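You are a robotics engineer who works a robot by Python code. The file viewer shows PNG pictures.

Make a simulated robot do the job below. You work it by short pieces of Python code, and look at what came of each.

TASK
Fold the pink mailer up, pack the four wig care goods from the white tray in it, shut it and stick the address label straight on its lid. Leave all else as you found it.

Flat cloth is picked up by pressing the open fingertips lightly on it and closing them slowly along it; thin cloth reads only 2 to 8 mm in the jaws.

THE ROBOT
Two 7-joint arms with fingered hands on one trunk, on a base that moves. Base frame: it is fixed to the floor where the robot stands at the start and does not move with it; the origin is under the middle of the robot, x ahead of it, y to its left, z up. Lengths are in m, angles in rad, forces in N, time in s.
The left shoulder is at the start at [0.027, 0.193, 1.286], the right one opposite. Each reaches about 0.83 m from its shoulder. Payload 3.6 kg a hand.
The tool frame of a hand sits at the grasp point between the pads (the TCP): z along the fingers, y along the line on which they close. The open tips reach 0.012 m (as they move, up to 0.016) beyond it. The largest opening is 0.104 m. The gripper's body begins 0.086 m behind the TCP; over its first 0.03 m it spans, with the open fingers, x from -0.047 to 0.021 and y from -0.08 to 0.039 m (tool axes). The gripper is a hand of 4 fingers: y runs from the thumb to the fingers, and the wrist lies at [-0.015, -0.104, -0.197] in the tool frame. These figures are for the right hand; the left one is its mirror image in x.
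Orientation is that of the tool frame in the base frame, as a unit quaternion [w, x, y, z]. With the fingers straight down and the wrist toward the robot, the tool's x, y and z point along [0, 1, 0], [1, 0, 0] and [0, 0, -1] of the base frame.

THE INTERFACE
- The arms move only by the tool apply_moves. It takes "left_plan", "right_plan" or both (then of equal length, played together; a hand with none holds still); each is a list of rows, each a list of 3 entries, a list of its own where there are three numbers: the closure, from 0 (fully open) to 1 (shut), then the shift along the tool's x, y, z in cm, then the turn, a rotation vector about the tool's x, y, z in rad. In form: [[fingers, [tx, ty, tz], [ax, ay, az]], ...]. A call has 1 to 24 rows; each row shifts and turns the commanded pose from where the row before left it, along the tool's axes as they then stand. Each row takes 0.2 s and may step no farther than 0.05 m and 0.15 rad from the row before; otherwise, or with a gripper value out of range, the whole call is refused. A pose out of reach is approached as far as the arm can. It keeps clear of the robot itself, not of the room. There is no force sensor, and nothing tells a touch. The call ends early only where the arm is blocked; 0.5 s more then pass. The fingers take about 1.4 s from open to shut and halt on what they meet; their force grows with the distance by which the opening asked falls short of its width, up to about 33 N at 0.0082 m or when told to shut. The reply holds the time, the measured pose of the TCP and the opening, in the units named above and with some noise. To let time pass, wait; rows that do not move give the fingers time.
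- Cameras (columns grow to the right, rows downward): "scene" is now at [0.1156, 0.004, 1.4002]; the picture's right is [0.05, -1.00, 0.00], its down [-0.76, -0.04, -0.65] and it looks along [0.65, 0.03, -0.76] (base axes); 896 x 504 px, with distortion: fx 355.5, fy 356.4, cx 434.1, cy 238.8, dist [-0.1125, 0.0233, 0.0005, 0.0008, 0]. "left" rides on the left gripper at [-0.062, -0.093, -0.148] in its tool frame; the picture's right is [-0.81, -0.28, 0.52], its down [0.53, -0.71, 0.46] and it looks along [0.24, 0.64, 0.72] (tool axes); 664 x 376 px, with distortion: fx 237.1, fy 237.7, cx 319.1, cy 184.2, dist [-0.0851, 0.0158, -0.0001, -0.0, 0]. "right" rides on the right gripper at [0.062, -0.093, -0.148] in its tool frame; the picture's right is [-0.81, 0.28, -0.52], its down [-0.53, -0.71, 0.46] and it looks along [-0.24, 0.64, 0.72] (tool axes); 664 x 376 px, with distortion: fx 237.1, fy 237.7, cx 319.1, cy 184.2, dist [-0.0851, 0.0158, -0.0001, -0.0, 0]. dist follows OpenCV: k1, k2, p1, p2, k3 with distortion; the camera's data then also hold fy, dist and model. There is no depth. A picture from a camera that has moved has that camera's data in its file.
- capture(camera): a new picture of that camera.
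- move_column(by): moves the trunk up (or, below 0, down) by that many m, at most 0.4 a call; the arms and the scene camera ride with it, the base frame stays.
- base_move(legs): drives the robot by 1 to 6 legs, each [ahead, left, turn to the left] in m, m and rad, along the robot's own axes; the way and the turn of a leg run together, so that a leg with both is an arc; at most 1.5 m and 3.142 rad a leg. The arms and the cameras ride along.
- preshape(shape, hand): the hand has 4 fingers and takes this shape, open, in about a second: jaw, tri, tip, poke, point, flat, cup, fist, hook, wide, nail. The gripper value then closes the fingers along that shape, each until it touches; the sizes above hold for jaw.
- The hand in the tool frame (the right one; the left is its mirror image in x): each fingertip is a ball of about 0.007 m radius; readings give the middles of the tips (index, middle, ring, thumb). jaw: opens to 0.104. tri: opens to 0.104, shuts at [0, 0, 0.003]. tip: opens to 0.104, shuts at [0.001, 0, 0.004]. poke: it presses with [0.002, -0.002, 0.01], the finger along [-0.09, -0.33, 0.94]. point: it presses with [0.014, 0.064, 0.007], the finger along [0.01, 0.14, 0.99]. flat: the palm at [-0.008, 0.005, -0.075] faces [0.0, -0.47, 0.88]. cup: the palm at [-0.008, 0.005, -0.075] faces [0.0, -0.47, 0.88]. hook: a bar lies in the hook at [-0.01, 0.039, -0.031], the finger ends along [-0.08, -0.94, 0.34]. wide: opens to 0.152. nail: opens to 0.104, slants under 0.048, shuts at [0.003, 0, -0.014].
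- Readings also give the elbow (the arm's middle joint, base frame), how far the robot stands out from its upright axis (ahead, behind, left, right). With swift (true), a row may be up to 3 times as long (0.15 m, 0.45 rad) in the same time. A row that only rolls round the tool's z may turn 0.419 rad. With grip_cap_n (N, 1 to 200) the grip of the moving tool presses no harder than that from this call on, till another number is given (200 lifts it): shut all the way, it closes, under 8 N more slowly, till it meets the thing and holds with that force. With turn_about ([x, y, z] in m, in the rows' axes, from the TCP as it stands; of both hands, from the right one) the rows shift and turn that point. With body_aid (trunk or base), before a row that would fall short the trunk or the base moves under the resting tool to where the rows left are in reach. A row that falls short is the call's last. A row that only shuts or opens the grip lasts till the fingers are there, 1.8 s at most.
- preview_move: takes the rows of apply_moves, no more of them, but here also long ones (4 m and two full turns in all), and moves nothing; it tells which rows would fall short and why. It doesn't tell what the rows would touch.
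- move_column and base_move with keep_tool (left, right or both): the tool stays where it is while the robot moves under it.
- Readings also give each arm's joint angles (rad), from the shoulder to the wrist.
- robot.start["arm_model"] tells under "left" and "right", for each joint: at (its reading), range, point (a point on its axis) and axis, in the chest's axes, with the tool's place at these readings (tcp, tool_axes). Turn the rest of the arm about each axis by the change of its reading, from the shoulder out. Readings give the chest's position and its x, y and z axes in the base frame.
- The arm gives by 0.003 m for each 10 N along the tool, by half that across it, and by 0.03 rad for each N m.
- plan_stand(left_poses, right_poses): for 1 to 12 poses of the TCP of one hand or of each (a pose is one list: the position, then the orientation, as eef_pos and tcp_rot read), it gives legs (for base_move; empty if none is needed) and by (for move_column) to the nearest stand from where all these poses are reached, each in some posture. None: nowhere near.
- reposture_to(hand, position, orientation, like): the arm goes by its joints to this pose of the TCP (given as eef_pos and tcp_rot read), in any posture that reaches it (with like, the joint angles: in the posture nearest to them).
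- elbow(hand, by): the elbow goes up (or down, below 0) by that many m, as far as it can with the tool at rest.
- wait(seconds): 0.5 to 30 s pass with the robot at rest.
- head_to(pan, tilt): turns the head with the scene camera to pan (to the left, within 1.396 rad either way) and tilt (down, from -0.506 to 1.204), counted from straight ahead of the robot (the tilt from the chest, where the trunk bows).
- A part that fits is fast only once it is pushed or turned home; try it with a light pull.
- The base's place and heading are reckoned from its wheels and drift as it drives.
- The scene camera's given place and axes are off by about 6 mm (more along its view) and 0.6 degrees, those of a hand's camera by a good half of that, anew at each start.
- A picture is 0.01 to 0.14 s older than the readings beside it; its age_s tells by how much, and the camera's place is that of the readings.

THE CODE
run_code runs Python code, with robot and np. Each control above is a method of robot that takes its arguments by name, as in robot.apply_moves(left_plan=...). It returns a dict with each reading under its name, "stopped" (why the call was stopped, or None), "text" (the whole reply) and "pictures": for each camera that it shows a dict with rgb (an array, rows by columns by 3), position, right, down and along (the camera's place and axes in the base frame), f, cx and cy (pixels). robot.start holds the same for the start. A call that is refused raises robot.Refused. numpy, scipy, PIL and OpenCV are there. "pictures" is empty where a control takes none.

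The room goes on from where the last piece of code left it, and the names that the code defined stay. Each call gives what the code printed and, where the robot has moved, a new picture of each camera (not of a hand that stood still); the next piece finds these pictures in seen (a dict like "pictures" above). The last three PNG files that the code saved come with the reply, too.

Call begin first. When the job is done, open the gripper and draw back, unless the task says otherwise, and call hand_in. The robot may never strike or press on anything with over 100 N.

Request:
begin()

```text
The code runs in /workdir/runs/start0.
clock: 0.0
left_eef_pos: [0.4853, 0.2601, 1.0528]
left_tcp_rot: [0.0, 0.707, 0.707, 0.0]
left_width: 0.1038
left_shape: jaw
left_fingertips: [[-0.0063, 0.0578, 0.0031], [0.0103, 0.059, 0.0036], [0.0277, 0.06, -0.0006], [0.0008, -0.0591, 0.002]]
left_joint angles: [0.721, 0.585, -0.134, 2.037, 0.553, -1.731, 0.36]
left_elbow: [0.1746, 0.3638, 1.0634]
right_eef_pos: [0.4196, -0.1532, 1.0839]
right_tcp_rot: [0.0, 0.707, 0.707, 0.0]
right_width: 0.1035
right_shape: jaw
right_fingertips: [[0.0057, 0.058, 0.0031], [-0.0109, 0.059, 0.0036], [-0.0283, 0.0585, -0.0004], [-0.0002, -0.0592, 0.002]]
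right_joint angles: [0.85, 0.532, -0.431, 2.339, 0.515, -2.007, 0.742]
right_elbow: [0.2071, -0.3416, 1.0741]
trunk travel left (down, up): [-0.508, 0.029]
robot x, y, heading: [0.0005, -0.0013, 0.001]
stands out: [0.562, 0.26, 0.435, 0.413]
chest position: [0.0074, -0.0007, 1.2901]
chest axes: [[0.9716, 0.0, -0.2368], [0.0, 1.0, 0.0], [0.2368, 0.0, 0.9716]]
head pan, tilt: [0.049, 0.859]
at 0 s; pictures: scene, right, left
```

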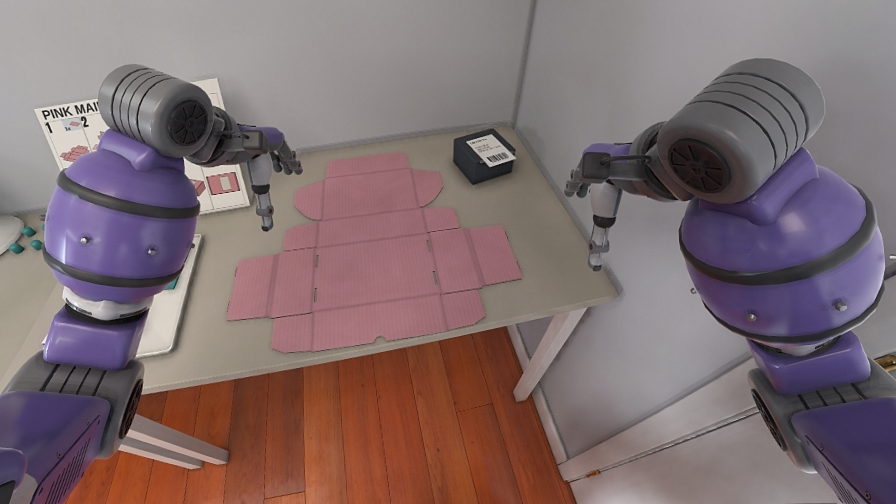

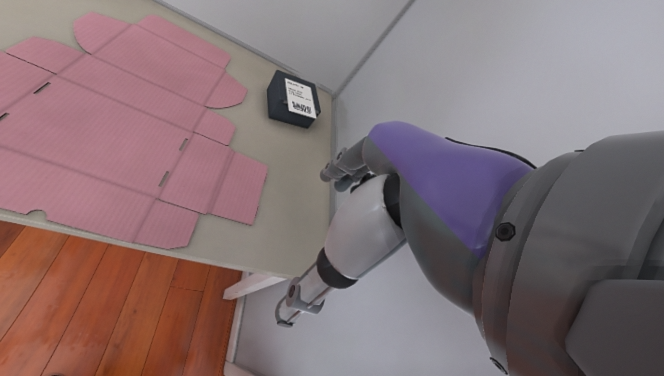

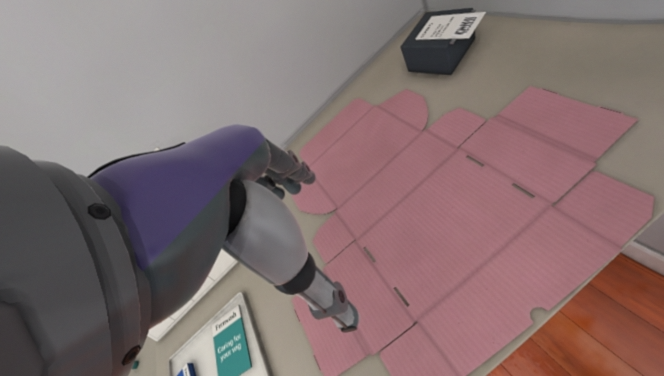

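```python
import numpy as np, cv2, json
from PIL import Image
s=robot.start
print(s.keys())
for k,v in s.items():
    if k not in('pictures','text'): print(k, v)
for c,p in s['pictures'].items():
    print(c,{k:v for k,v in p.items() if k!='rgb'})
im=s['pictures']['scene']['rgb']
Image.fromarray(im[100:380,180:640]).resize((1610,980),Image.LANCZOS).save('a.png')
```

```text
dict_keys(['stopped', 'text', 'clock', 'left_eef_pos', 'left_tcp_rot', 'left_width', 'left_shape', 'left_fingertips', 'left_joint angles', 'left_elbow', 'right_eef_pos', 'right_tcp_rot', 'right_width', 'right_shape', 'right_fingertips', 'right_joint angles', 'right_elbow', 'trunk travel left (down, up)', 'robot x, y, heading', 'stands out', 'chest position', 'chest axes', 'head pan, tilt', 'pictures', 'arm_model'])
stopped None
clock 0.0
left_eef_pos [0.4853, 0.2601, 1.0528]
left_tcp_rot [0.0, 0.707, 0.707, 0.0]
left_width 0.1038
left_shape jaw
left_fingertips [[-0.0063, 0.0578, 0.0031], [0.0103, 0.059, 0.0036], [0.0277, 0.06, -0.0006], [0.0008, -0.0591, 0.002]]
left_joint angles [0.721, 0.585, -0.134, 2.037, 0.553, -1.731, 0.36]
left_elbow [0.1746, 0.3638, 1.0634]
right_eef_pos [0.4196, -0.1532, 1.0839]
right_tcp_rot [0.0, 0.707, 0.707, 0.0]
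right_width 0.1035
right_shape jaw
right_fingertips [[0.0057, 0.058, 0.0031], [-0.0109, 0.059, 0.0036], [-0.0283, 0.0585, -0.0004], [-0.0002, -0.0592, 0.002]]
right_joint angles [0.85, 0.532, -0.431, 2.339, 0.515, -2.007, 0.742]
right_elbow [0.2071, -0.3416, 1.0741]
trunk travel left (down, up) [-0.508, 0.029]
robot x, y, heading [0.0005, -0.0013, 0.001]
stands out [0.562, 0.26, 0.435, 0.413]
chest position [0.0074, -0.0007, 1.2901]
chest axes [[0.9716, 0.0, -0.2368], [0.0, 1.0, 0.0], [0.2368, 0.0, 0.9716]]
head pan, tilt [0.049, 0.859]
arm_model {'left': {'at': [0.72134, 0.58538, -0.13369, 2.03697, 0.55327, -1.73224, 0.35989], 'range': [[-1.15192, 2.96706], [-0.40143, 2.56563], [-2.56563, 2.56563], [0.03491, 2.51327], [-2.86234, 2.86234], [-2.00713, 2.00713], [-3.00197, 3.00197]], 'point': [[0.02, 0.1246, 0.0], [0.02, 0.1926, 0.0], [0.0715, 0.2443, -0.0586], [0.2149, 0.3617, -0.1778], [0.2821, 0.3427, -0.111], [0.3723, 0.2746, 0.0489], [0.4149, 0.2746, 0.0141]], 'axis': [[0.0, -1.0, 0.0], [0.7509, 0.0, 0.6604], [-0.5505, -0.5525, 0.6259], [0.2616, -0.8261, -0.4992], [-0.4608, 0.3476, -0.8166], [-0.2231, -0.9359, -0.2724], [-0.7738, 0.0001, 0.6335]], 'slides': [False, False, False, False, False, False, False], 'tcp': [0.5205, 0.2596, -0.118], 'tool_axes': [[0.0, 1.0, -0.0001], [0.9716, 0.0, 0.2367], [0.2367, -0.0001, -0.9716]]}, 'right': {'at': [0.8491, 0.53233, -0.43092, 2.33944, 0.5147, -2.00783, 0.74089], 'range': [[-1.15192, 2.96706], [-0.40143, 2.56563], [-2.56563, 2.56563], [0.03491, 2.51327], [-2.86234, 2.86234], [-2.00713, 2.00713], [-3.00197, 3.00197]], 'point': [[0.02, -0.1246, 0.0], [0.02, -0.1926, 0.0], [0.0805, -0.2401, -0.0533], [0.2439, -0.3405, -0.1618], [0.2818, -0.2875, -0.0904], [0.3006, -0.1677, 0.0634], [0.3432, -0.1677, 0.0286]], 'axis': [[0.0, -1.0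, 0.0], [-0.6606, 0.0, -0.7507], [0.6468, -0.5076, -0.5692], [-0.0703, -0.7829, 0.6182], [0.0963, 0.6115, 0.7853], [0.4276, -0.7379, 0.5222], [0.7736, -0.0001, -0.6336]], 'slides': [False, False, False, False, False, False, False], 'tcp': [0.4488, -0.1527, -0.1035], 'tool_axes': [[0.0001, 1.0, 0.0], [0.9716, -0.0001, 0.2365], [0.2365, 0.0, -0.9716]]}}
scene {'position': array([0.1156, 0.004 , 1.4002]), 'right': array([ 0.0494, -0.9988,  0.    ]), 'down': array([-0.7565, -0.0374, -0.6529]), 'along': array([ 0.6521,  0.0323, -0.7574]), 'f': 355.5, 'cx': 434.1, 'cy': 238.8, 'fy': 356.4, 'dist': array([-0.1125,  0.0233,  0.0005,  0.0008,  0.    ]), 'model': 'radial', 'age_s': 0.033}
right {'position': array([ 0.3266, -0.091 ,  1.2316]), 'right': array([ 0.2751, -0.8096,  0.5185]), 'down': array([-0.7128, -0.5337, -0.4551]), 'along': array([ 0.6451, -0.2443, -0.7239]), 'f': 237.1, 'cx': 319.1, 'cy': 184.2, 'fy': 237.7, 'dist': array([-0.0851,  0.0158, -0.0001, -0.    ,  0.    ]), 'model': 'radial', 'age_s': 0.017}
left {'position': array([0.3931, 0.1988, 1.1996]), 'right': array([-0.2754, -0.8103, -0.5172]), 'down': array([-0.7136,  0.5329, -0.4548]), 'along': array([ 0.6441,  0.2438, -0.725 ]), 'f': 237.1, 'cx': 319.1, 'cy': 184.2, 'fy': 237.7, 'dist': array([-0.0851,  0.0158, -0.0001, -0.    ,  0.    ]), 'model': 'radial', 'age_s': 0.033}
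at 0 s; pictures: a.png
```

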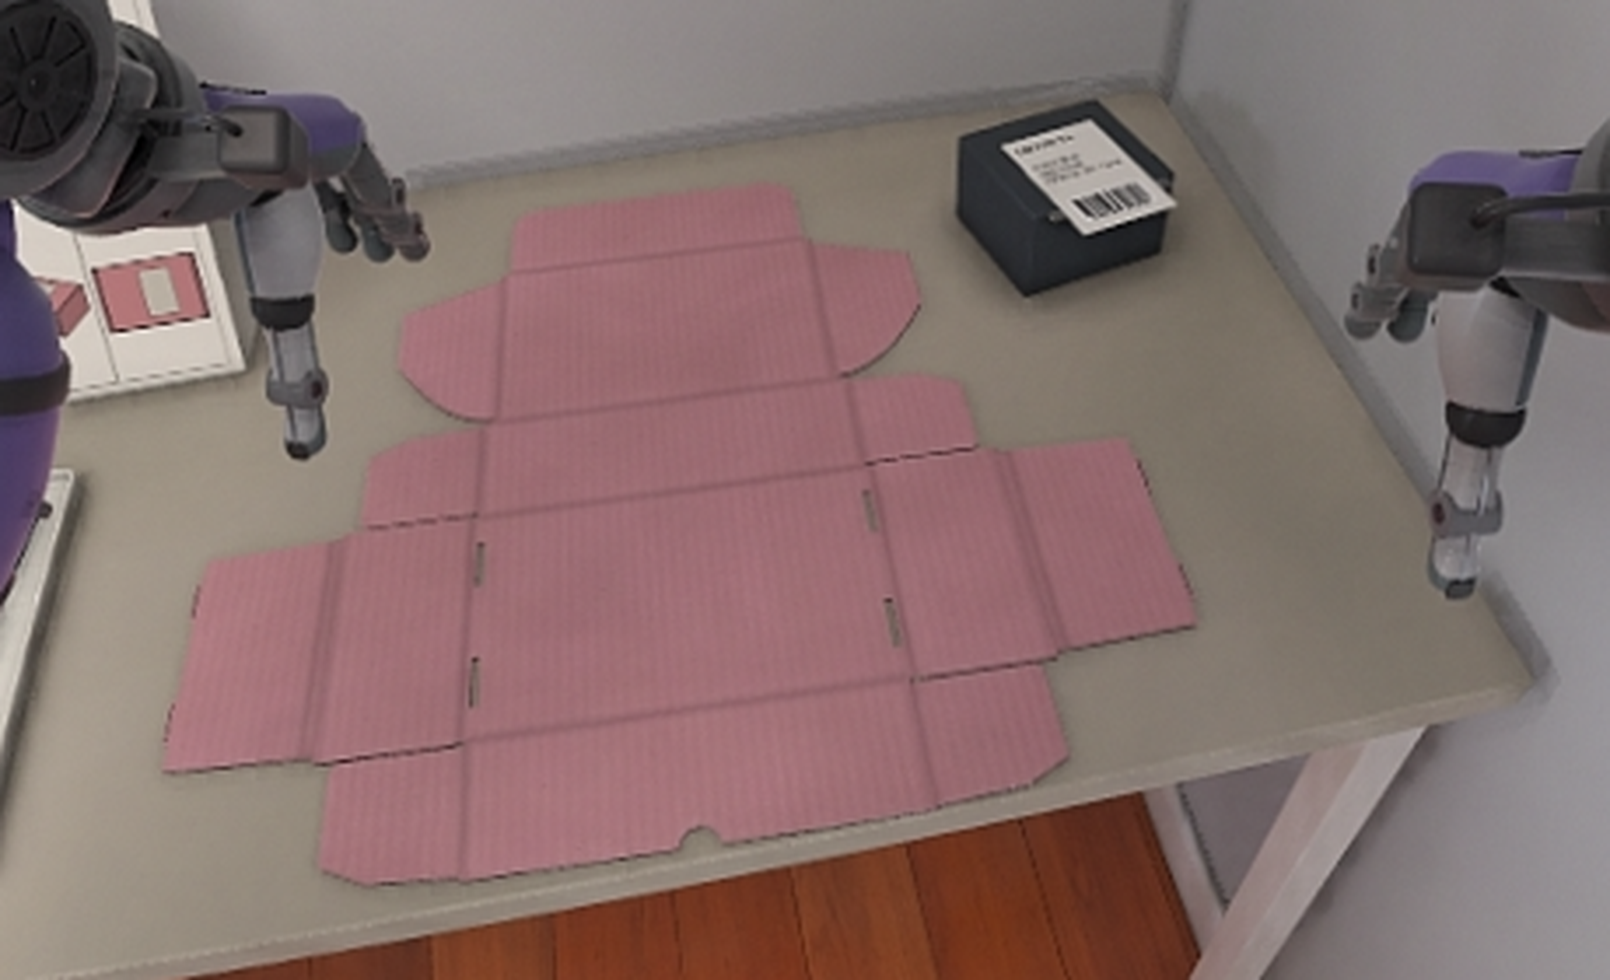

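```python
src=r'''
import numpy as np, cv2, time
from PIL import Image, ImageDraw
from scipy.spatial.transform import Rotation as Rot, Slerp
np.set_printoptions(precision=4,suppress=True,linewidth=160)
S={'r':robot.start}
def q2R(q): return Rot.from_quat([q[1],q[2],q[3],q[0]]).as_matrix()
def R2q(R):
    q=Rot.from_matrix(R).as_quat(); return [q[3],q[0],q[1],q[2]]
def upd(r):
    S['r']=r; return r
def pose(h):
    r=S['r']; return np.array(r[h+'_eef_pos']), q2R(r[h+'_tcp_rot'])
def unit(v):
    v=np.array(v,float); return v/np.linalg.norm(v)
def rv(v): return Rot.from_rotvec(v).as_matrix()
def Rz(a): return rv([0,0,a])
def Rx(a): return rv([a,0,0])
def Ry(a): return rv([0,a,0])
R0=np.array([[0,1,0],[1,0,0],[0,0,-1.]]).T
def Kd(p): return np.array([[p['f'],0,p['cx']],[0,p['fy'],p['cy']],[0,0,1.]]), np.array(p['dist'],float)
def camR(p): return np.array([p['right'],p['down'],p['along']]).T
def ray(p,uv):
    K,d=Kd(p)
    n=cv2.undistortPointsIter(np.array(uv,float).reshape(-1,1,2),K,d,None,None,(cv2.TERM_CRITERIA_COUNT|cv2.TERM_CRITERIA_EPS,100,1e-9)).reshape(-1,2)
    v=np.c_[n,np.ones(len(n))]@camR(p).T
    return v/np.linalg.norm(v,axis=1)[:,None]
def onz(p,uv,z):
    v=ray(p,uv); o=np.array(p['position'])
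    return o+v*((z-o[2])/v[:,2])[:,None]
def proj(p,X):
    K,d=Kd(p); X=np.array(X,float).reshape(-1,3)
    c=(X-p['position'])@camR(p)
    return cv2.projectPoints(c,np.zeros(3),np.zeros(3),K,d)[0].reshape(-1,2)
def tri(obs):
    A=np.zeros((3,3));b=np.zeros(3)
    for p,uv in obs:
        v=ray(p,uv)[0]; M=np.eye(3)-np.outer(v,v); A+=M; b+=M@p['position']
    X=np.linalg.solve(A,b)
    return X,[np.round(proj(p,X)[0]-uv,1) for p,uv in obs]
def crop(p,x0,y0,x1,y1,k=3,name='a.png',grid=0):
    im=Image.fromarray(p['rgb'][y0:y1,x0:x1]).resize((int((x1-x0)*k),int((y1-y0)*k)),Image.BICUBIC)
    if grid:
        d=ImageDraw.Draw(im)
        for x in range((x0//grid+1)*grid,x1,grid):
            d.line([((x-x0+.5)*k,0),((x-x0+.5)*k,8)],fill=(255,255,0)); d.text(((x-x0+.5)*k+2,8),str(x),fill=(255,255,0))
        for y in range((y0//grid+1)*grid,y1,grid):
            d.line([(0,(y-y0+.5)*k),(8,(y-y0+.5)*k)],fill=(255,255,0)); d.text((10,(y-y0+.5)*k-4),str(y),fill=(255,255,0))
    im.save(name); return im
def cap(c='scene'):
    r=robot.capture(camera=c); 
    return r['pictures'][c]
def st():
    r=S['r']
    for h in('left','right'):
        p,R=pose(h)
        print(h,p,'y',R[:,1].round(2),'z',R[:,2].round(2),'w',r[h+'_width'],r[h+'_shape'],'q',r[h+'_joint angles'],'elb',r[h+'_elbow'])
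    print('t',r['clock'],'stopped',r['stopped'],'base',r['robot x, y, heading'],'chest',r['chest position'],r['trunk travel left (down, up)'])
'''
open('h.py','w').write(src); exec(src)
r=robot.preview_move(left_plan=[[0,[-15,-10,-10],[0,0,0]]])
print(r)
r=robot.head_to(pan=0.6,tilt=0.7); upd(r); print(r['text'])
```

```text
{'stopped': None, 'text': 'every row is in reach\nleft fingertips at the last pose, as now bent (base frame): [[0.444, 0.104, 1.15], [0.445, 0.121, 1.149], [0.446, 0.138, 1.153], [0.327, 0.11, 1.151]]', 'every row is in reach': '', 'left fingertips at the last pose, as now bent (base frame)': [[0.444, 0.104, 1.15], [0.445, 0.121, 1.149], [0.446, 0.138, 1.153], [0.327, 0.11, 1.151]], 'pictures': {}}
clock: 1.4
left_eef_pos: [0.4853, 0.2601, 1.0528]
left_tcp_rot: [0.0, 0.707, 0.707, 0.0]
left_width: 0.1038
left_shape: jaw
left_fingertips: [[-0.0063, 0.0578, 0.0031], [0.0103, 0.059, 0.0036], [0.0277, 0.06, -0.0006], [0.0008, -0.0591, 0.002]]
left_joint angles: [0.721, 0.585, -0.134, 2.037, 0.553, -1.733, 0.36]
left_elbow: [0.1746, 0.3638, 1.0634]
right_eef_pos: [0.4196, -0.1532, 1.0839]
right_tcp_rot: [0.0, 0.707, 0.707, 0.0]
right_width: 0.1035
right_shape: jaw
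right_fingertips: [[0.0057, 0.058, 0.0031], [-0.0109, 0.059, 0.0036], [-0.0283, 0.0585, -0.0004], [-0.0002, -0.0592, 0.002]]
right_joint angles: [0.85, 0.532, -0.431, 2.339, 0.515, -2.007, 0.742]
right_elbow: [0.2071, -0.3416, 1.0741]
trunk travel left (down, up): [-0.508, 0.029]
robot x, y, heading: [0.0005, -0.0013, 0.001]
stands out: [0.562, 0.26, 0.435, 0.413]
chest position: [0.0074, -0.0007, 1.2901]
chest axes: [[0.9716, 0.0, -0.2368], [0.0, 1.0, 0.0], [0.2368, 0.0, 0.9716]]
head pan, tilt: [0.6, 0.7]
at 1 s; pictures: scene
```

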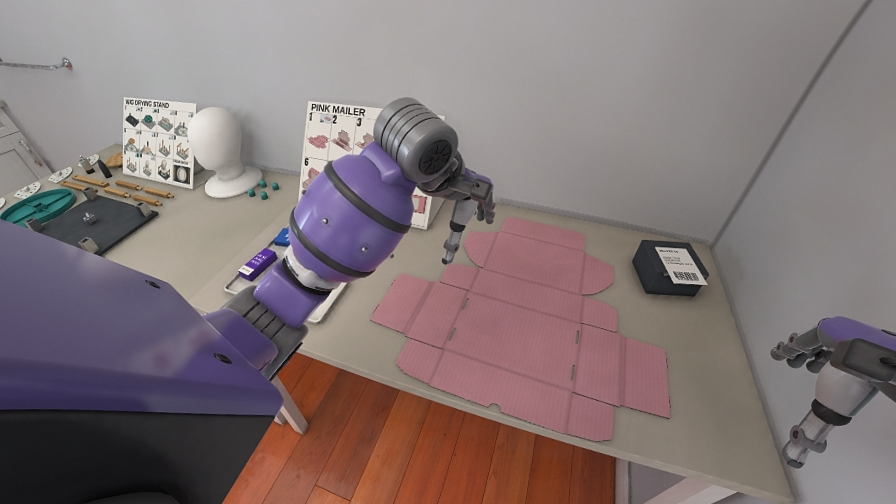

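```python
P0=robot.start['pictures']
S1=seen['scene']
crop(P0['left'],280,0,664,376,3,'a.png',20)
crop(P0['right'],0,0,340,280,4,'b.png',20)
crop(P0['scene'],210,120,540,370,4,'c.png',20)
```

```text
at 1 s; pictures: a.png, b.png, c.png
```

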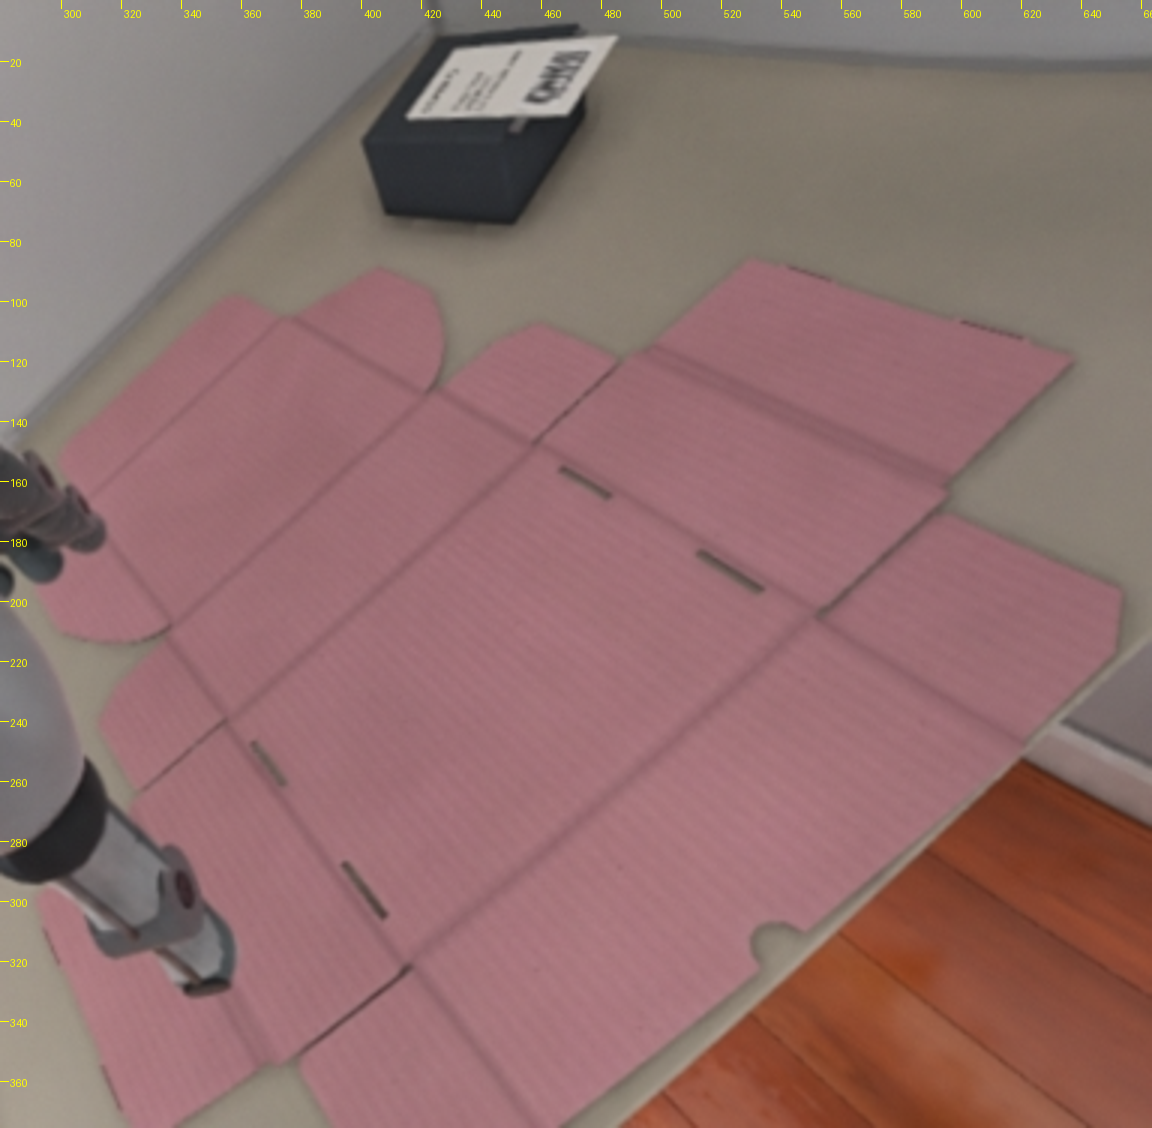

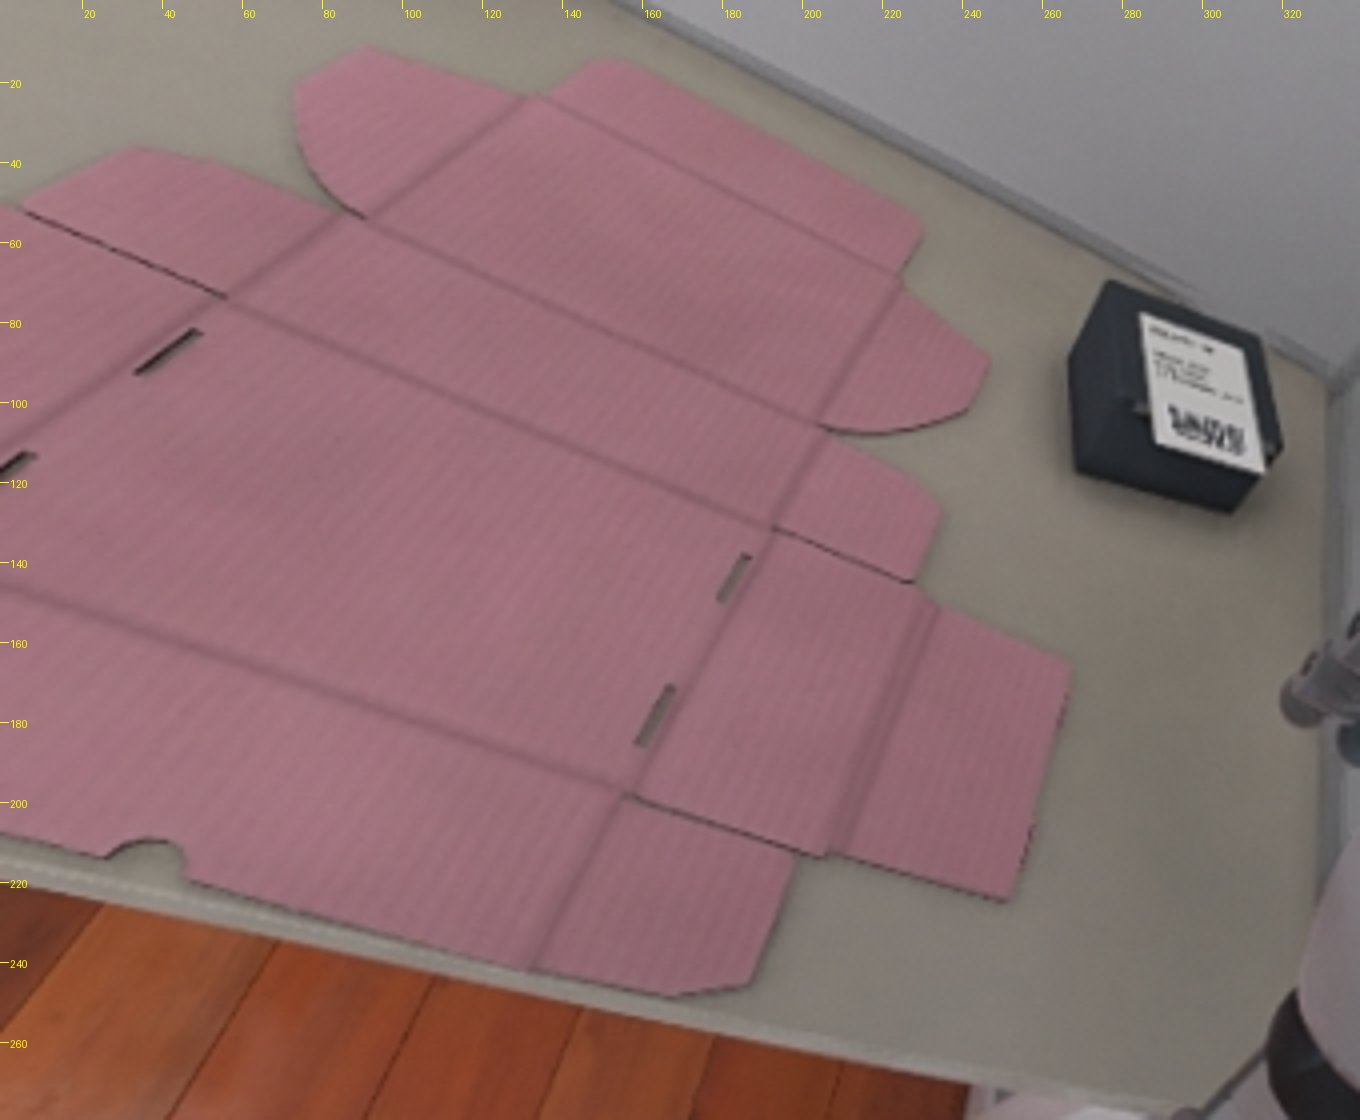

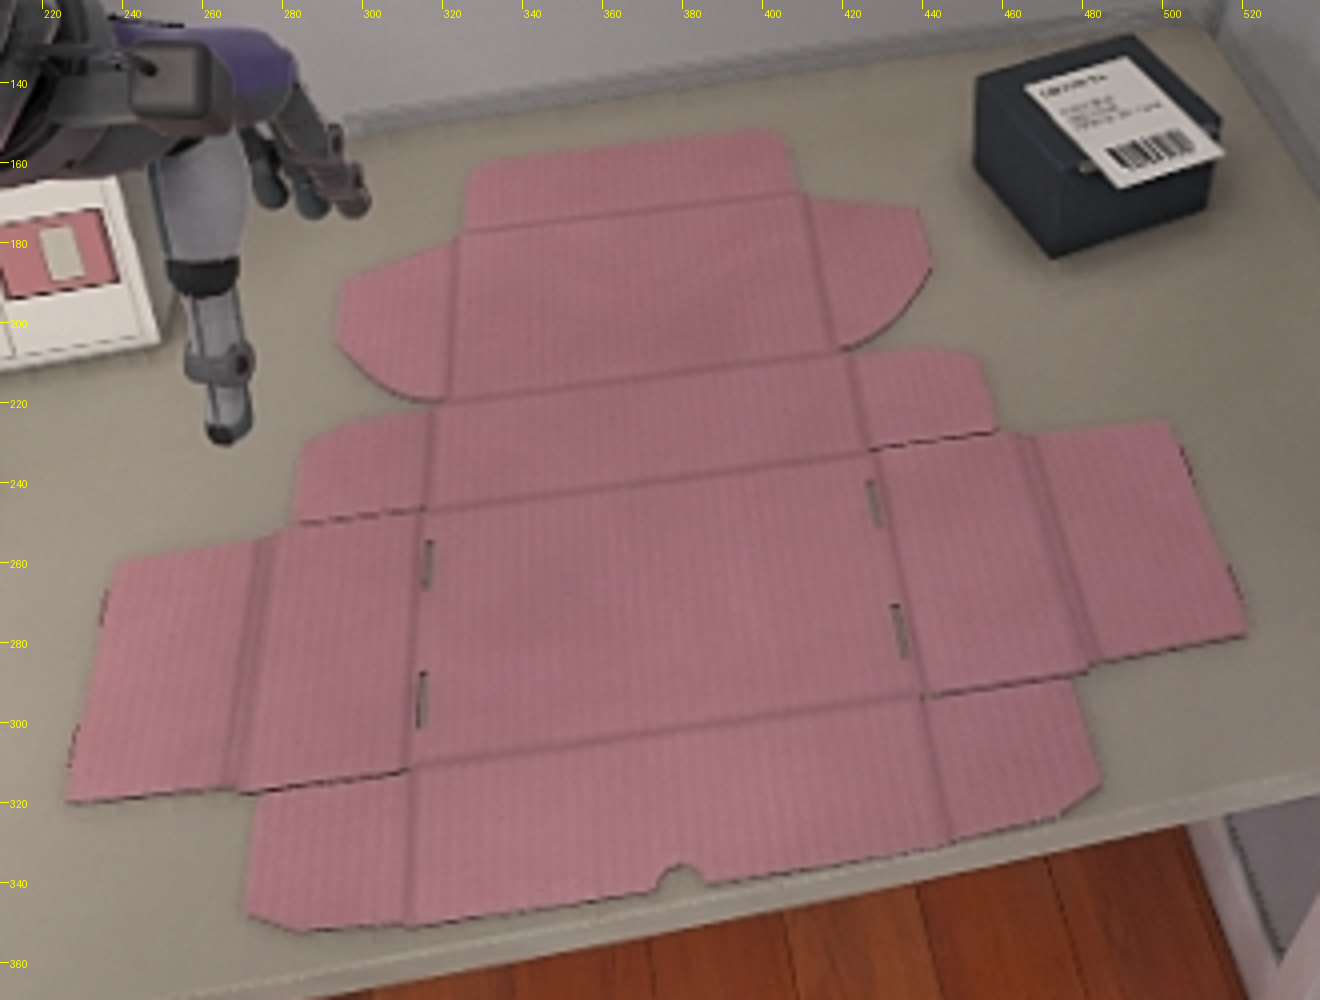

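```python
def L(x,y): return (280+x/3-.5,y/3-.5)
def Rr(x,y): return (x/4-.5,y/4-.5)
def Sc(x,y): return (210+x/4-.5,120+y/4-.5)
pts={'base_FR':(L(819,615),Rr(627,795),Sc(921,697)),
'base_BR':(L(534,443),Rr(773,527),Sc(868,450)),
'base_BL':(L(228,720),Rr(228,298),Sc(426,510)),
'base_FL':(L(411,967),None,Sc(410,770)),
'innerR_F':(L(1074,358),Rr(1010,902),Sc(1247,635)),
'innerR_B':(L(750,260),Rr(1072,665),Sc(1168,422)),
'lid_BR':(L(428,393),Rr(818,425),Sc(840,349)),
'lid_FR':(L(287,316),Rr(901,276),Sc(804,193)),
'lab1':(L(407,118),Rr(1140,313),Sc(1024,86)),
'lab2':(L(617,36),Rr(1265,473),Sc(1223,155)),
'lab3':(L(566,115),Rr(1155,443),Sc(1119,188)),
'lab4':(L(453,47),Rr(1243,347),Sc(1124,57)),
}
for k,v in pts.items():
    o=[(P0[c],uv) for c,uv in zip(('left','right','scene'),v) if uv is not None]
    print(k,*tri(o))
```

```text
base_FR [0.4821 0.0205 0.8036] [array([ 2.6, -4.6]), array([2.5, 0.5]), array([-4.8,  2.5])]
base_BR [0.6405 0.057  0.8041] [array([ 1.8, -3.4]), array([2.6, 0.4]), array([-4.5,  2.4])]
base_BL [0.5817 0.294  0.8099] [array([ 3.6, -3.7]), array([ 1.6, -0.9]), array([-4.8,  2. ])]
base_FL [0.4276 0.2605 0.808 ] [array([ 3.9, -5.4]), array([-4.9,  1.4])]
innerR_F [ 0.5287 -0.1443  0.7992] [array([ 1.7, -4.6]), array([2.5, 1.1]), array([-4.5,  2.5])]
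innerR_B [ 0.6735 -0.112   0.7994] [array([ 1.1, -4.1]), array([2.9, 1.2]), array([-5. ,  2.7])]
lid_BR [0.7175 0.0805 0.8045] [array([ 1.8, -3.6]), array([3. , 0.3]), array([-5. ,  2.9])]
lid_FR [0.8638 0.1172 0.8066] [array([ 1.4, -3.3]), array([2.6, 1. ]), array([-5. ,  2.3])]
lab1 [ 0.89   -0.0265  0.8755] [array([ 0.4, -3. ]), array([3.1, 0.9]), array([-4.5,  2.9])]
lab2 [ 0.8289 -0.1482  0.8737] [array([ 0.2, -3.1]), array([2.9, 1.3]), array([-4.4,  2.5])]
lab3 [ 0.7916 -0.0822  0.8731] [array([ 0.7, -3.2]), array([3.4, 0.8]), array([-4.7,  2.9])]
lab4 [ 0.9315 -0.0932  0.8751] [array([ 0.3, -2.5]), array([2.8, 1.2]), array([-4.3,  2.2])]
at 1 s; pictures: none, as the robot has not moved
```

```python
src2=r'''
CMD={}
G={'left':0.,'right':0.}
def sync(h=None):
    for k in ([h] if h else ['left','right']): CMD[k]=pose(k)
def interp(p0,R0_,p1,R1,n):
    d=Rot.from_matrix(R0_.T@R1).as_rotvec()
    return [(p0+(p1-p0)*i/n,R0_@rv(d*i/n)) for i in range(1,n+1)]
def nsteps(p0,Ra,p1,Rb,v,w):
    return max(1,int(np.ceil(max(np.linalg.norm(p1-p0)/v,Rot.from_matrix(Ra.T@Rb).magnitude()/w)-1e-6)))
def torows(start,path,gs):
    p,R=start; rows=[]
    for (p1,R1),g in zip(path,gs):
        rows.append([float(g),[float(x) for x in R.T@(p1-p)*100],[float(x) for x in Rot.from_matrix(R.T@R1).as_rotvec()]]); p,R=p1,R1
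    return rows
def play(paths,gs=None,quiet=False,**kw):
    # paths: hand -> list of (p,R) of equal length
    gs=gs or {}
    n=len(next(iter(paths.values())))
    gg={h:(list(gs[h]) if hasattr(gs.get(h),'__len__') else [gs.get(h,G[h]) if gs.get(h) is not None else G[h]]*n) for h in paths}
    for i in range(0,n,24):
        a={h+'_plan':torows(CMD[h],paths[h][i:i+24],gg[h][i:i+24]) for h in paths}
        r=upd(robot.apply_moves(**a,**kw))
        for h in paths:
            CMD[h]=paths[h][i:i+24][-1]; G[h]=gg[h][i:i+24][-1]
        if r['stopped']:
            print('STOPPED',r['stopped']); 
            for h in paths: sync(h)
            return False
    for h in paths:
        p,R=pose(h); e=p-CMD[h][0]; ea=Rot.from_matrix(R@CMD[h][1].T).as_rotvec()
        if not quiet or np.linalg.norm(e)>.004: print(h,'at',p,'err mm',(e*1000).round(1),'rot',ea.round(3),'w',r[h+'_width'])
    return True
def go(left=None,right=None,gl=None,gr=None,v=0.035,w=0.12,**kw):
    T={h:t for h,t in (('left',left),('right',right)) if t is not None}
    for h in T:
        t=T[h]
        if not(isinstance(t,tuple) and len(t)==2): t=(t,None)
        T[h]=(np.array(t[0],float) if t[0] is not None else CMD[h][0], t[1] if t[1] is not None else CMD[h][1])
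    n=max(nsteps(*CMD[h],*T[h],v,w) for h in T)
    return play({h:interp(*CMD[h],*T[h],n) for h in T},{'left':gl,'right':gr},**kw)
def grip(h,g,**kw):
    return play({h:[CMD[h]]},{h:g},**kw)
def prev(h,*targets):
    rows=torows(CMD[h],targets,[G[h]]*len(targets))
    return robot.preview_move(**{h+'_plan':rows})['text']
def shape(h,s):
    upd(robot.preshape(shape=s,hand=h)); G[h]=0.
def head(p,t):
    r=upd(robot.head_to(pan=p,tilt=t)); return r['pictures']['scene']
'''
open('h2.py','w').write(src2); exec(src2); sync()
print(onz(S1,[[415,230],[305,200],[330,320],[230,290],[290,240]],0.8))
R=Rz(0.5)@Ry(-0.6)@R0
print(prev('left',(np.array([0.55,0.42,1.05]),R)))
```

```text
[[0.7099 0.5266 0.8   ]
 [0.6352 0.9026 0.8   ]
 [0.3617 0.4937 0.8   ]
 [0.2803 0.7552 0.8   ]
 [0.483  0.7826 0.8   ]]
every row is in reach
left fingertips at the last pose, as now bent (base frame): [[0.597, 0.438, 1.08], [0.59, 0.454, 1.08], [0.58, 0.468, 1.084], [0.509, 0.397, 1.015]]
at 1 s; pictures: scene
```

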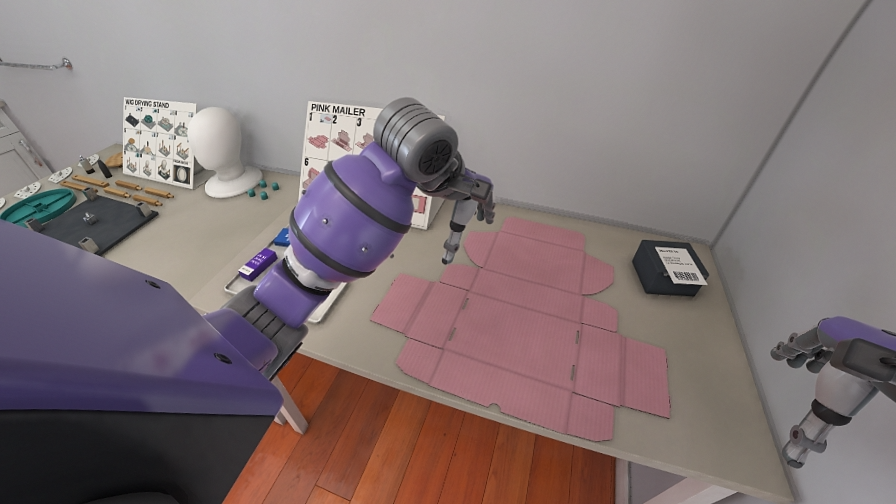

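```python
R=Rz(-0.5)@Ry(-0.5)@R0
print(prev('left',(np.array([0.50,0.10,0.97]),R)))
go(left=([0.50,0.10,0.97],R)); st()
S2=head(0.85,0.6)
crop(S2,330,60,620,330,4,'a.png')
```

```text
every row is in reach
left fingertips at the last pose, as now bent (base frame): [[0.543, 0.069, 0.995], [0.553, 0.083, 0.995], [0.56, 0.099, 0.999], [0.456, 0.124, 0.94]]
left at [0.4991 0.1005 0.9697] err mm [-0.9  0.5 -0.3] rot [ 0.003 -0.002  0.002] w 0.1038
left [0.4991 0.1005 0.9697] y [ 0.77 -0.42  0.48] z [ 0.42 -0.23 -0.88] w 0.1038 jaw q [0.372, 0.454, -0.319, 2.018, 0.51, -0.81, 0.0] elb [0.0959, 0.3235, 1.0086]
right [ 0.4197 -0.1531  1.0841] y [1. 0. 0.] z [ 0.  0. -1.] w 0.1035 jaw q [0.85, 0.532, -0.431, 2.339, 0.515, -2.007, 0.742] elb [0.2088, -0.337, 1.0773]
t 3.1 stopped None base [0.0005, -0.0013, 0.001] chest [0.0074, -0.0006, 1.2902] [-0.508, 0.029]
Traceback (most recent call last):
  File "code6", line 5, in <module>
    S2=head(0.85,0.6)
KeyError: 'scene'
at 4 s; pictures: scene, left
```

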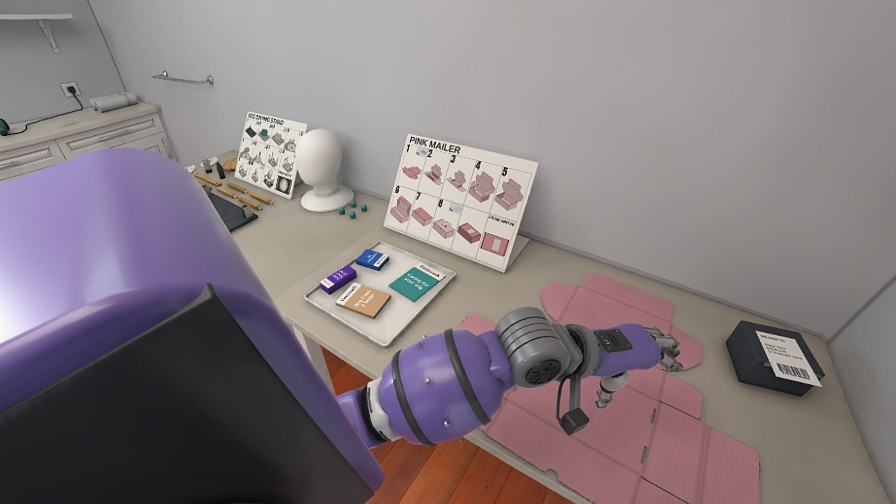

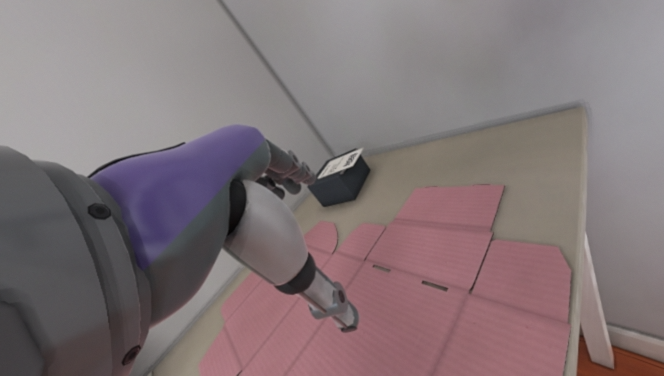

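```python
def head(p,t):
    upd(robot.head_to(pan=p,tilt=t)); return cap('scene')
S2=seen['scene']
ims=[cap('scene')['rgb'].astype(float) for i in range(4)]
S2=dict(S2); S2['rgb']=np.mean(ims,0).astype(np.uint8)
crop(S2,375,125,545,280,7,'a.png')
crop(S2,295,230,465,355,7,'b.png',20)
```

```text
at 4 s; pictures: a.png, b.png
```

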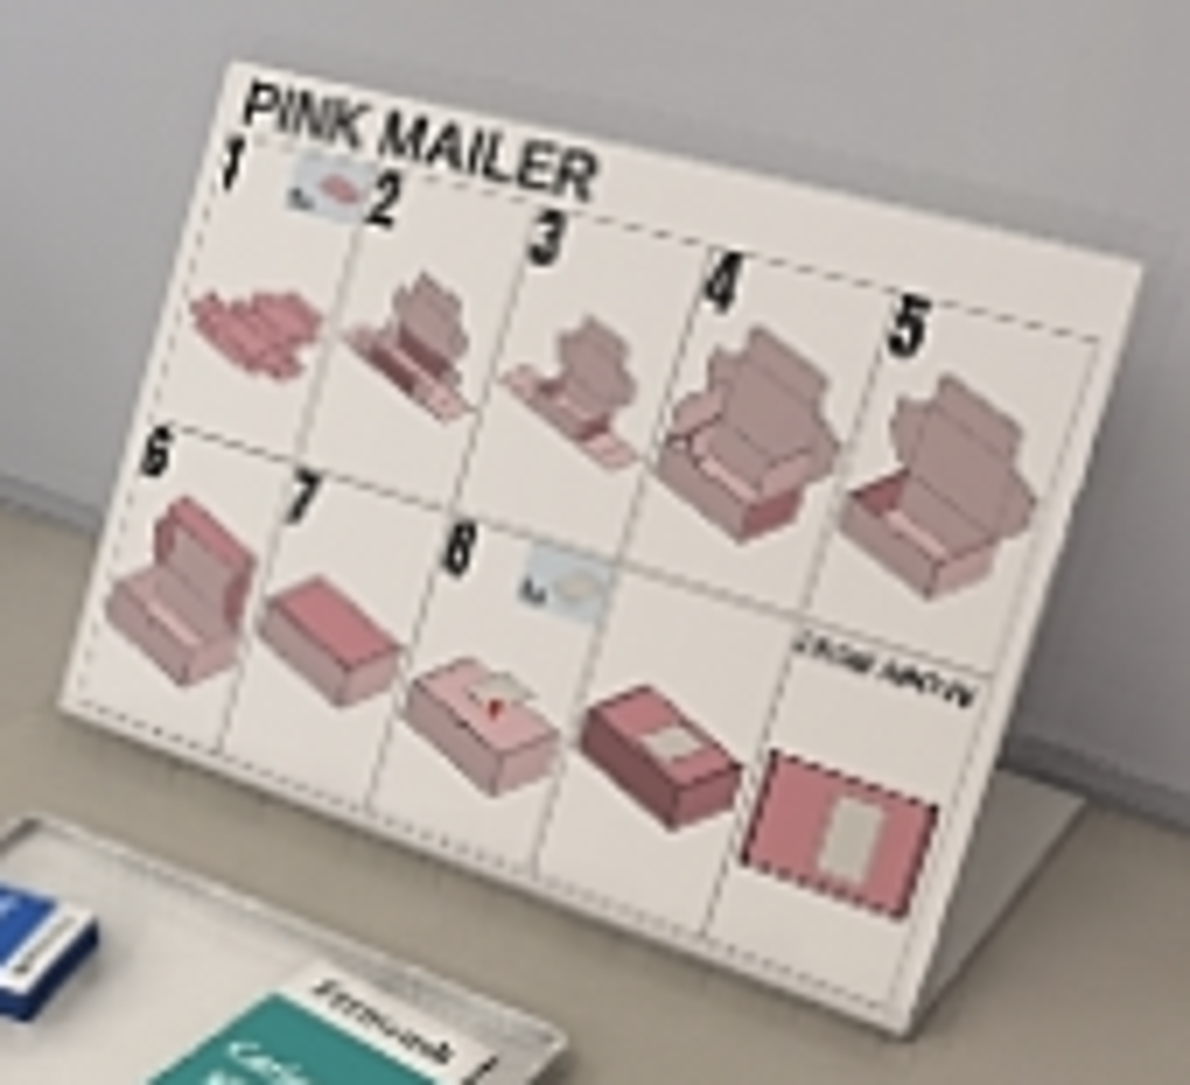

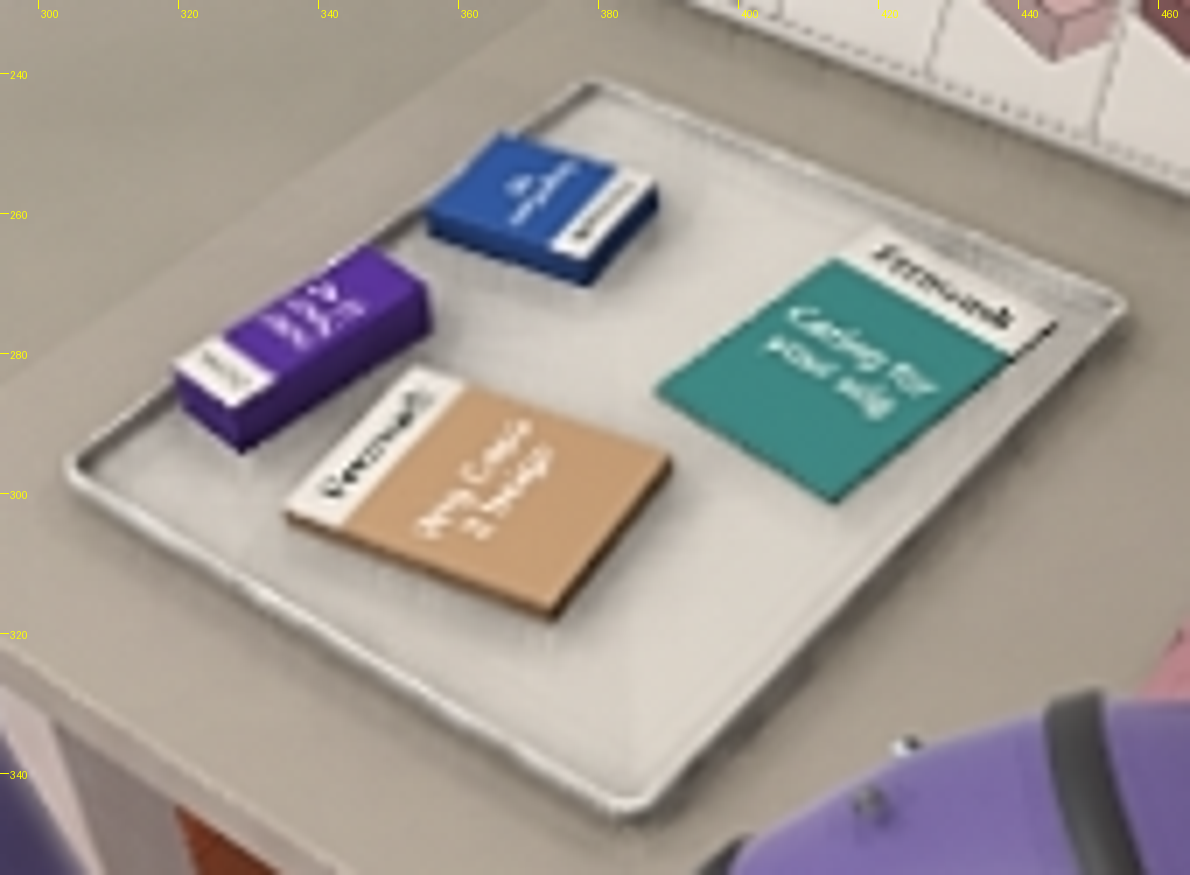

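```python
p=P0['scene']
print('table corners',onz(p,[[619,292],[512,125],[140,390],[300,152]],0.8))
print('floor/wall',onz(p,[[560,470],[520,370],[575,500]],0.0))
c={'bFL':Sc(410,770),'bFR':Sc(921,697),'bBR':Sc(868,450),'bBL':Sc(426,510),'fwL':Sc(408,926),'fwR':Sc(952,843),'inR_F':Sc(1247,635),'inR_B':Sc(1168,422),'inL_F':Sc(66,803),'inL_B':Sc(118,561),'swR_F':Sc(1088,671),'swL_F':Sc(238,794),'lidBL':Sc(444,402),'lidBR':Sc(840,349),'lidFL':Sc(457,235),'lidFR':Sc(804,193),'tuckL':Sc(480,163),'tuckR':Sc(780,131),'earFL':Sc(247,912),'earFR':Sc(1102,785),'earBR':Sc(997,431),'earBL':Sc(294,524),'dustR':Sc(919,208),'dustR2':Sc(932,268),'dustL':Sc(342,281),'dustL2':Sc(336,340)}
W={k:onz(p,[v],0.803)[0] for k,v in c.items()}
ctr=np.mean([W[k] for k in('bFL','bFR','bBR','bBL')],0)
d=W['inL_F']-W['inR_F']; a=np.arctan2(d[1],d[0])-np.pi/2; print(ctr,a)
for k in W: print(k,(Rz(-a)@(W[k]-ctr))[:2])
print((onz(p,[[619,292],[512,125],[140,390],[300,152]],0.8)-ctr)@Rz(a))
```

```text
table corners [[ 0.5088 -0.3526  0.8   ]
 [ 1.116  -0.192   0.8   ]
 [ 0.2587  0.5278  0.8   ]
 [ 0.9453  0.4358  0.8   ]]
floor/wall [[ 0.2887 -0.4239  0.    ]
 [ 0.646  -0.3145  0.    ]
 [ 0.1976 -0.4622  0.    ]]
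[0.5412 0.1503 0.803 ] 0.22133858461590328
bFL [-0.0819  0.1246]
bFR [-0.0819 -0.1239]
bBR [ 0.0827 -0.1239]
bBL [0.081  0.1232]
fwL [-0.1617  0.1227]
fwR [-0.1611 -0.1238]
inR_F [-0.0748 -0.2942]
inR_B [ 0.0746 -0.2975]
inL_F [-0.0748  0.2931]
inL_B [0.0736 0.2931]
swR_F [-0.0815 -0.2086]
swL_F [-0.0823  0.2077]
lidBL [0.1631 0.1163]
lidBR [ 0.166  -0.1201]
lidFL [0.3177 0.1142]
lidFR [ 0.3193 -0.1177]
tuckL [0.3947 0.1012]
tuckR [ 0.3925 -0.1099]
earFL [-0.1443  0.1968]
earFR [-0.1443 -0.199 ]
earBR [ 0.0845 -0.1987]
earBL [0.0835 0.1965]
dustR [ 0.2901 -0.1912]
dustR2 [ 0.2291 -0.1884]
dustL [0.2852 0.1874]
dustL2 [0.2294 0.186 ]
[[-0.142  -0.4835 -0.003 ]
 [ 0.4856 -0.4601 -0.003 ]
 [-0.1928  0.4304 -0.003 ]
 [ 0.4569  0.1898 -0.003 ]]
at 4 s; pictures: none, as the robot has not moved
```

```python
go(left=([0.48,0.22,1.03],Ry(-0.5)@R0),right=([0.45,-0.13,1.03],Ry(-0.5)@R0))
r=upd(robot.base_move(legs=[[0,0,0.275]])); sync(); st(); print(r['stands out'])
S3=head(0,0.9)
```

```text
left at [0.4812 0.2203 1.0287] err mm [ 1.2  0.3 -1.3] rot [-0.005  0.001  0.003] w 0.1038
right at [ 0.4499 -0.1293  1.0301] err mm [-0.1  0.7  0.1] rot [ 0.004  0.003 -0.003] w 0.1036
left [0.4034 0.3415 1.0294] y [0.84 0.24 0.48] z [ 0.46  0.13 -0.88] w 0.1038 jaw q [0.258, 0.363, -0.033, 2.29, 0.138, -1.141, 0.288] elb [-0.0207, 0.3109, 0.9935]
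right [ 0.4682 -0.0026  1.0302] y [0.85 0.23 0.48] z [ 0.46  0.13 -0.88] w 0.1036 jaw q [0.483, 0.63, -0.644, 2.391, -0.182, -1.361, 0.899] elb [0.2067, -0.3162, 1.0388]
t 7.1 stopped None base [-0.0002, 0.0023, 0.277] chest [0.0069, 0.0027, 1.2908] [-0.508, 0.029]
[0.544, 0.26, 0.367, 0.438]
at 9 s; pictures: scene, right, left
```

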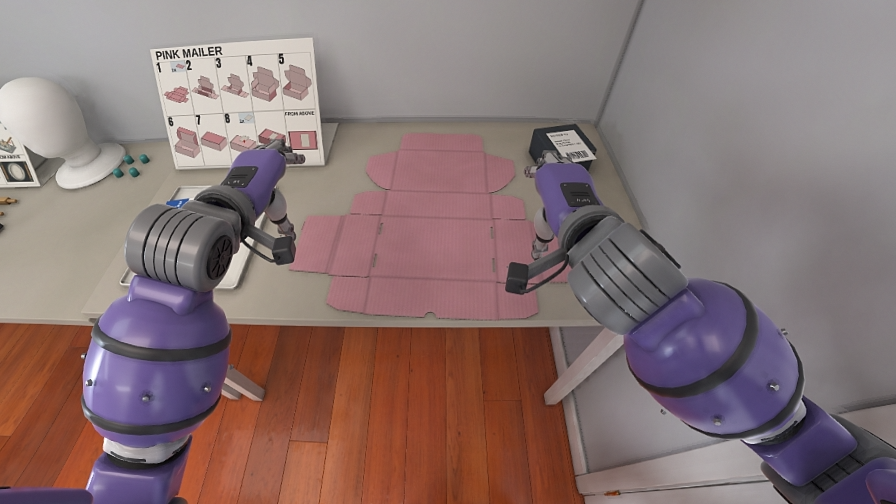

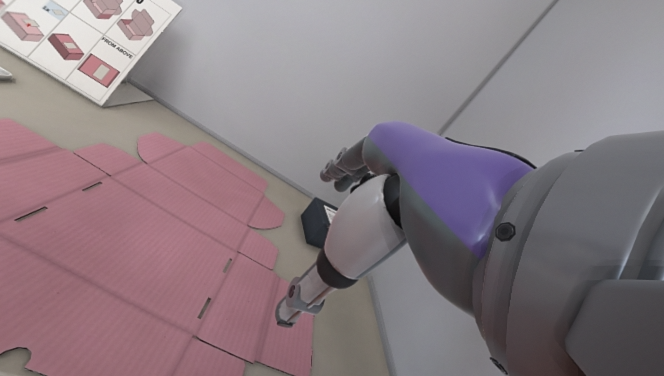

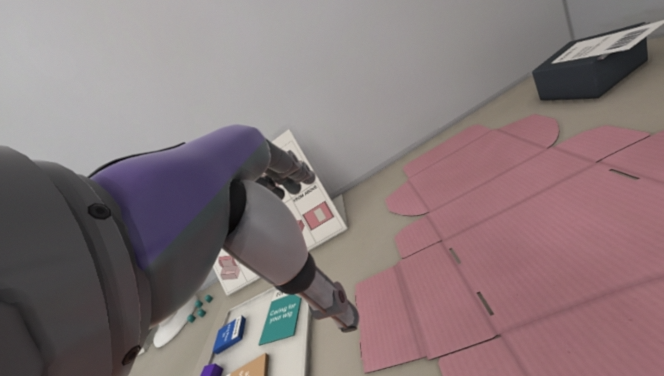

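```python
src3=r'''
YAW=0.277; RW=Rz(-YAW)
def pose(h):
    r=S['r']; return RW@np.array(r[h+'_eef_pos']), RW@q2R(r[h+'_tcp_rot'])
CAL={}
def wp(p,c=None):
    q=dict(p)
    for k in('position','right','down','along'): q[k]=RW@np.array(p[k])
    q['cam']=c
    q['raw']=(q['position'].copy(),camR(q))
    return applycal(q)
def applycal(q,cal=None):
    cal=CAL if cal is None else cal
    q=dict(q); o,R=q['raw']
    if q['cam'] in cal:
        x=cal[q['cam']]; o=o+R@x[:3]; R=R@rv(x[3:6])
    q['position']=o; q['right'],q['down'],q['along']=R[:,0],R[:,1],R[:,2]
    return q
def cap(c='scene',n=1):
    ps=[robot.capture(camera=c)['pictures'][c] for i in range(n)]
    p=wp(ps[-1],c)
    if n>1:
        p['rgb']=np.mean([x['rgb'] for x in ps],0).round().astype(np.uint8)
    return p
def sn(c): return wp(seen[c],c)
def st():
    r=S['r']
    for h in('left','right'):
        p,R=pose(h)
        print(h,p,'y',R[:,1].round(2),'z',R[:,2].round(2),'w',r[h+'_width'],r[h+'_shape'],'q',r[h+'_joint angles'],'elb',(RW@r[h+'_elbow']).round(3))
    print('t',r['clock'],'stopped',r['stopped'],'out',r['stands out'])
def tips(h):
    p,R=pose(h); return np.array(S['r'][h+'_fingertips'])@R.T+p
'''
open('h3.py','w').write(src3); exec(src3); sync(); st()
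V=[sn('scene'),sn('left'),sn('right')]
print(onz(V[0],[[175,168],[326,166],[338,124],[598,122],[300,325],[600,325],[178,187],[122,288],[236,288]],0.8))
for t in [(np.array([0.62,0.60,1.05]),Rz(0.55)@Ry(-0.75)@R0),(np.array([0.62,0.50,1.05]),Rz(0.7)@Ry(-0.7)@R0)]:
    print(prev('left',t))
```

```text
left [0.4814 0.2184 1.0294] y [0.88 0.   0.48] z [ 0.48 -0.   -0.88] w 0.1038 jaw q [0.258, 0.363, -0.033, 2.29, 0.138, -1.141, 0.288] elb [0.065 0.305 0.994]
right [ 0.4497 -0.1303  1.0302] y [ 0.88 -0.01  0.48] z [ 0.48  0.   -0.88] w 0.1036 jaw q [0.482, 0.63, -0.644, 2.391, -0.182, -1.361, 0.899] elb [ 0.112 -0.361  1.039]
t 8.7 stopped None out [0.544, 0.26, 0.367, 0.438]
[[ 0.838   0.7112  0.8   ]
 [ 0.8289  0.2784  0.8   ]
 [ 1.0199  0.2804  0.8   ]
 [ 1.0364 -0.5022  0.8   ]
 [ 0.3863  0.2444  0.8   ]
 [ 0.3828 -0.3073  0.8   ]
 [ 0.761   0.6641  0.8   ]
 [ 0.4582  0.6531  0.8   ]
 [ 0.4629  0.3945  0.8   ]]
every row is in reach
left fingertips at the last pose, as now bent (base frame): [[0.468, 0.775, 1.087], [0.457, 0.788, 1.087], [0.443, 0.798, 1.09], [0.405, 0.716, 1.008]]
every row is in reach
left fingertips at the last pose, as now bent (base frame): [[0.492, 0.685, 1.085], [0.478, 0.696, 1.085], [0.463, 0.704, 1.088], [0.436, 0.614, 1.01]]
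at 9 s; pictures: scene
```

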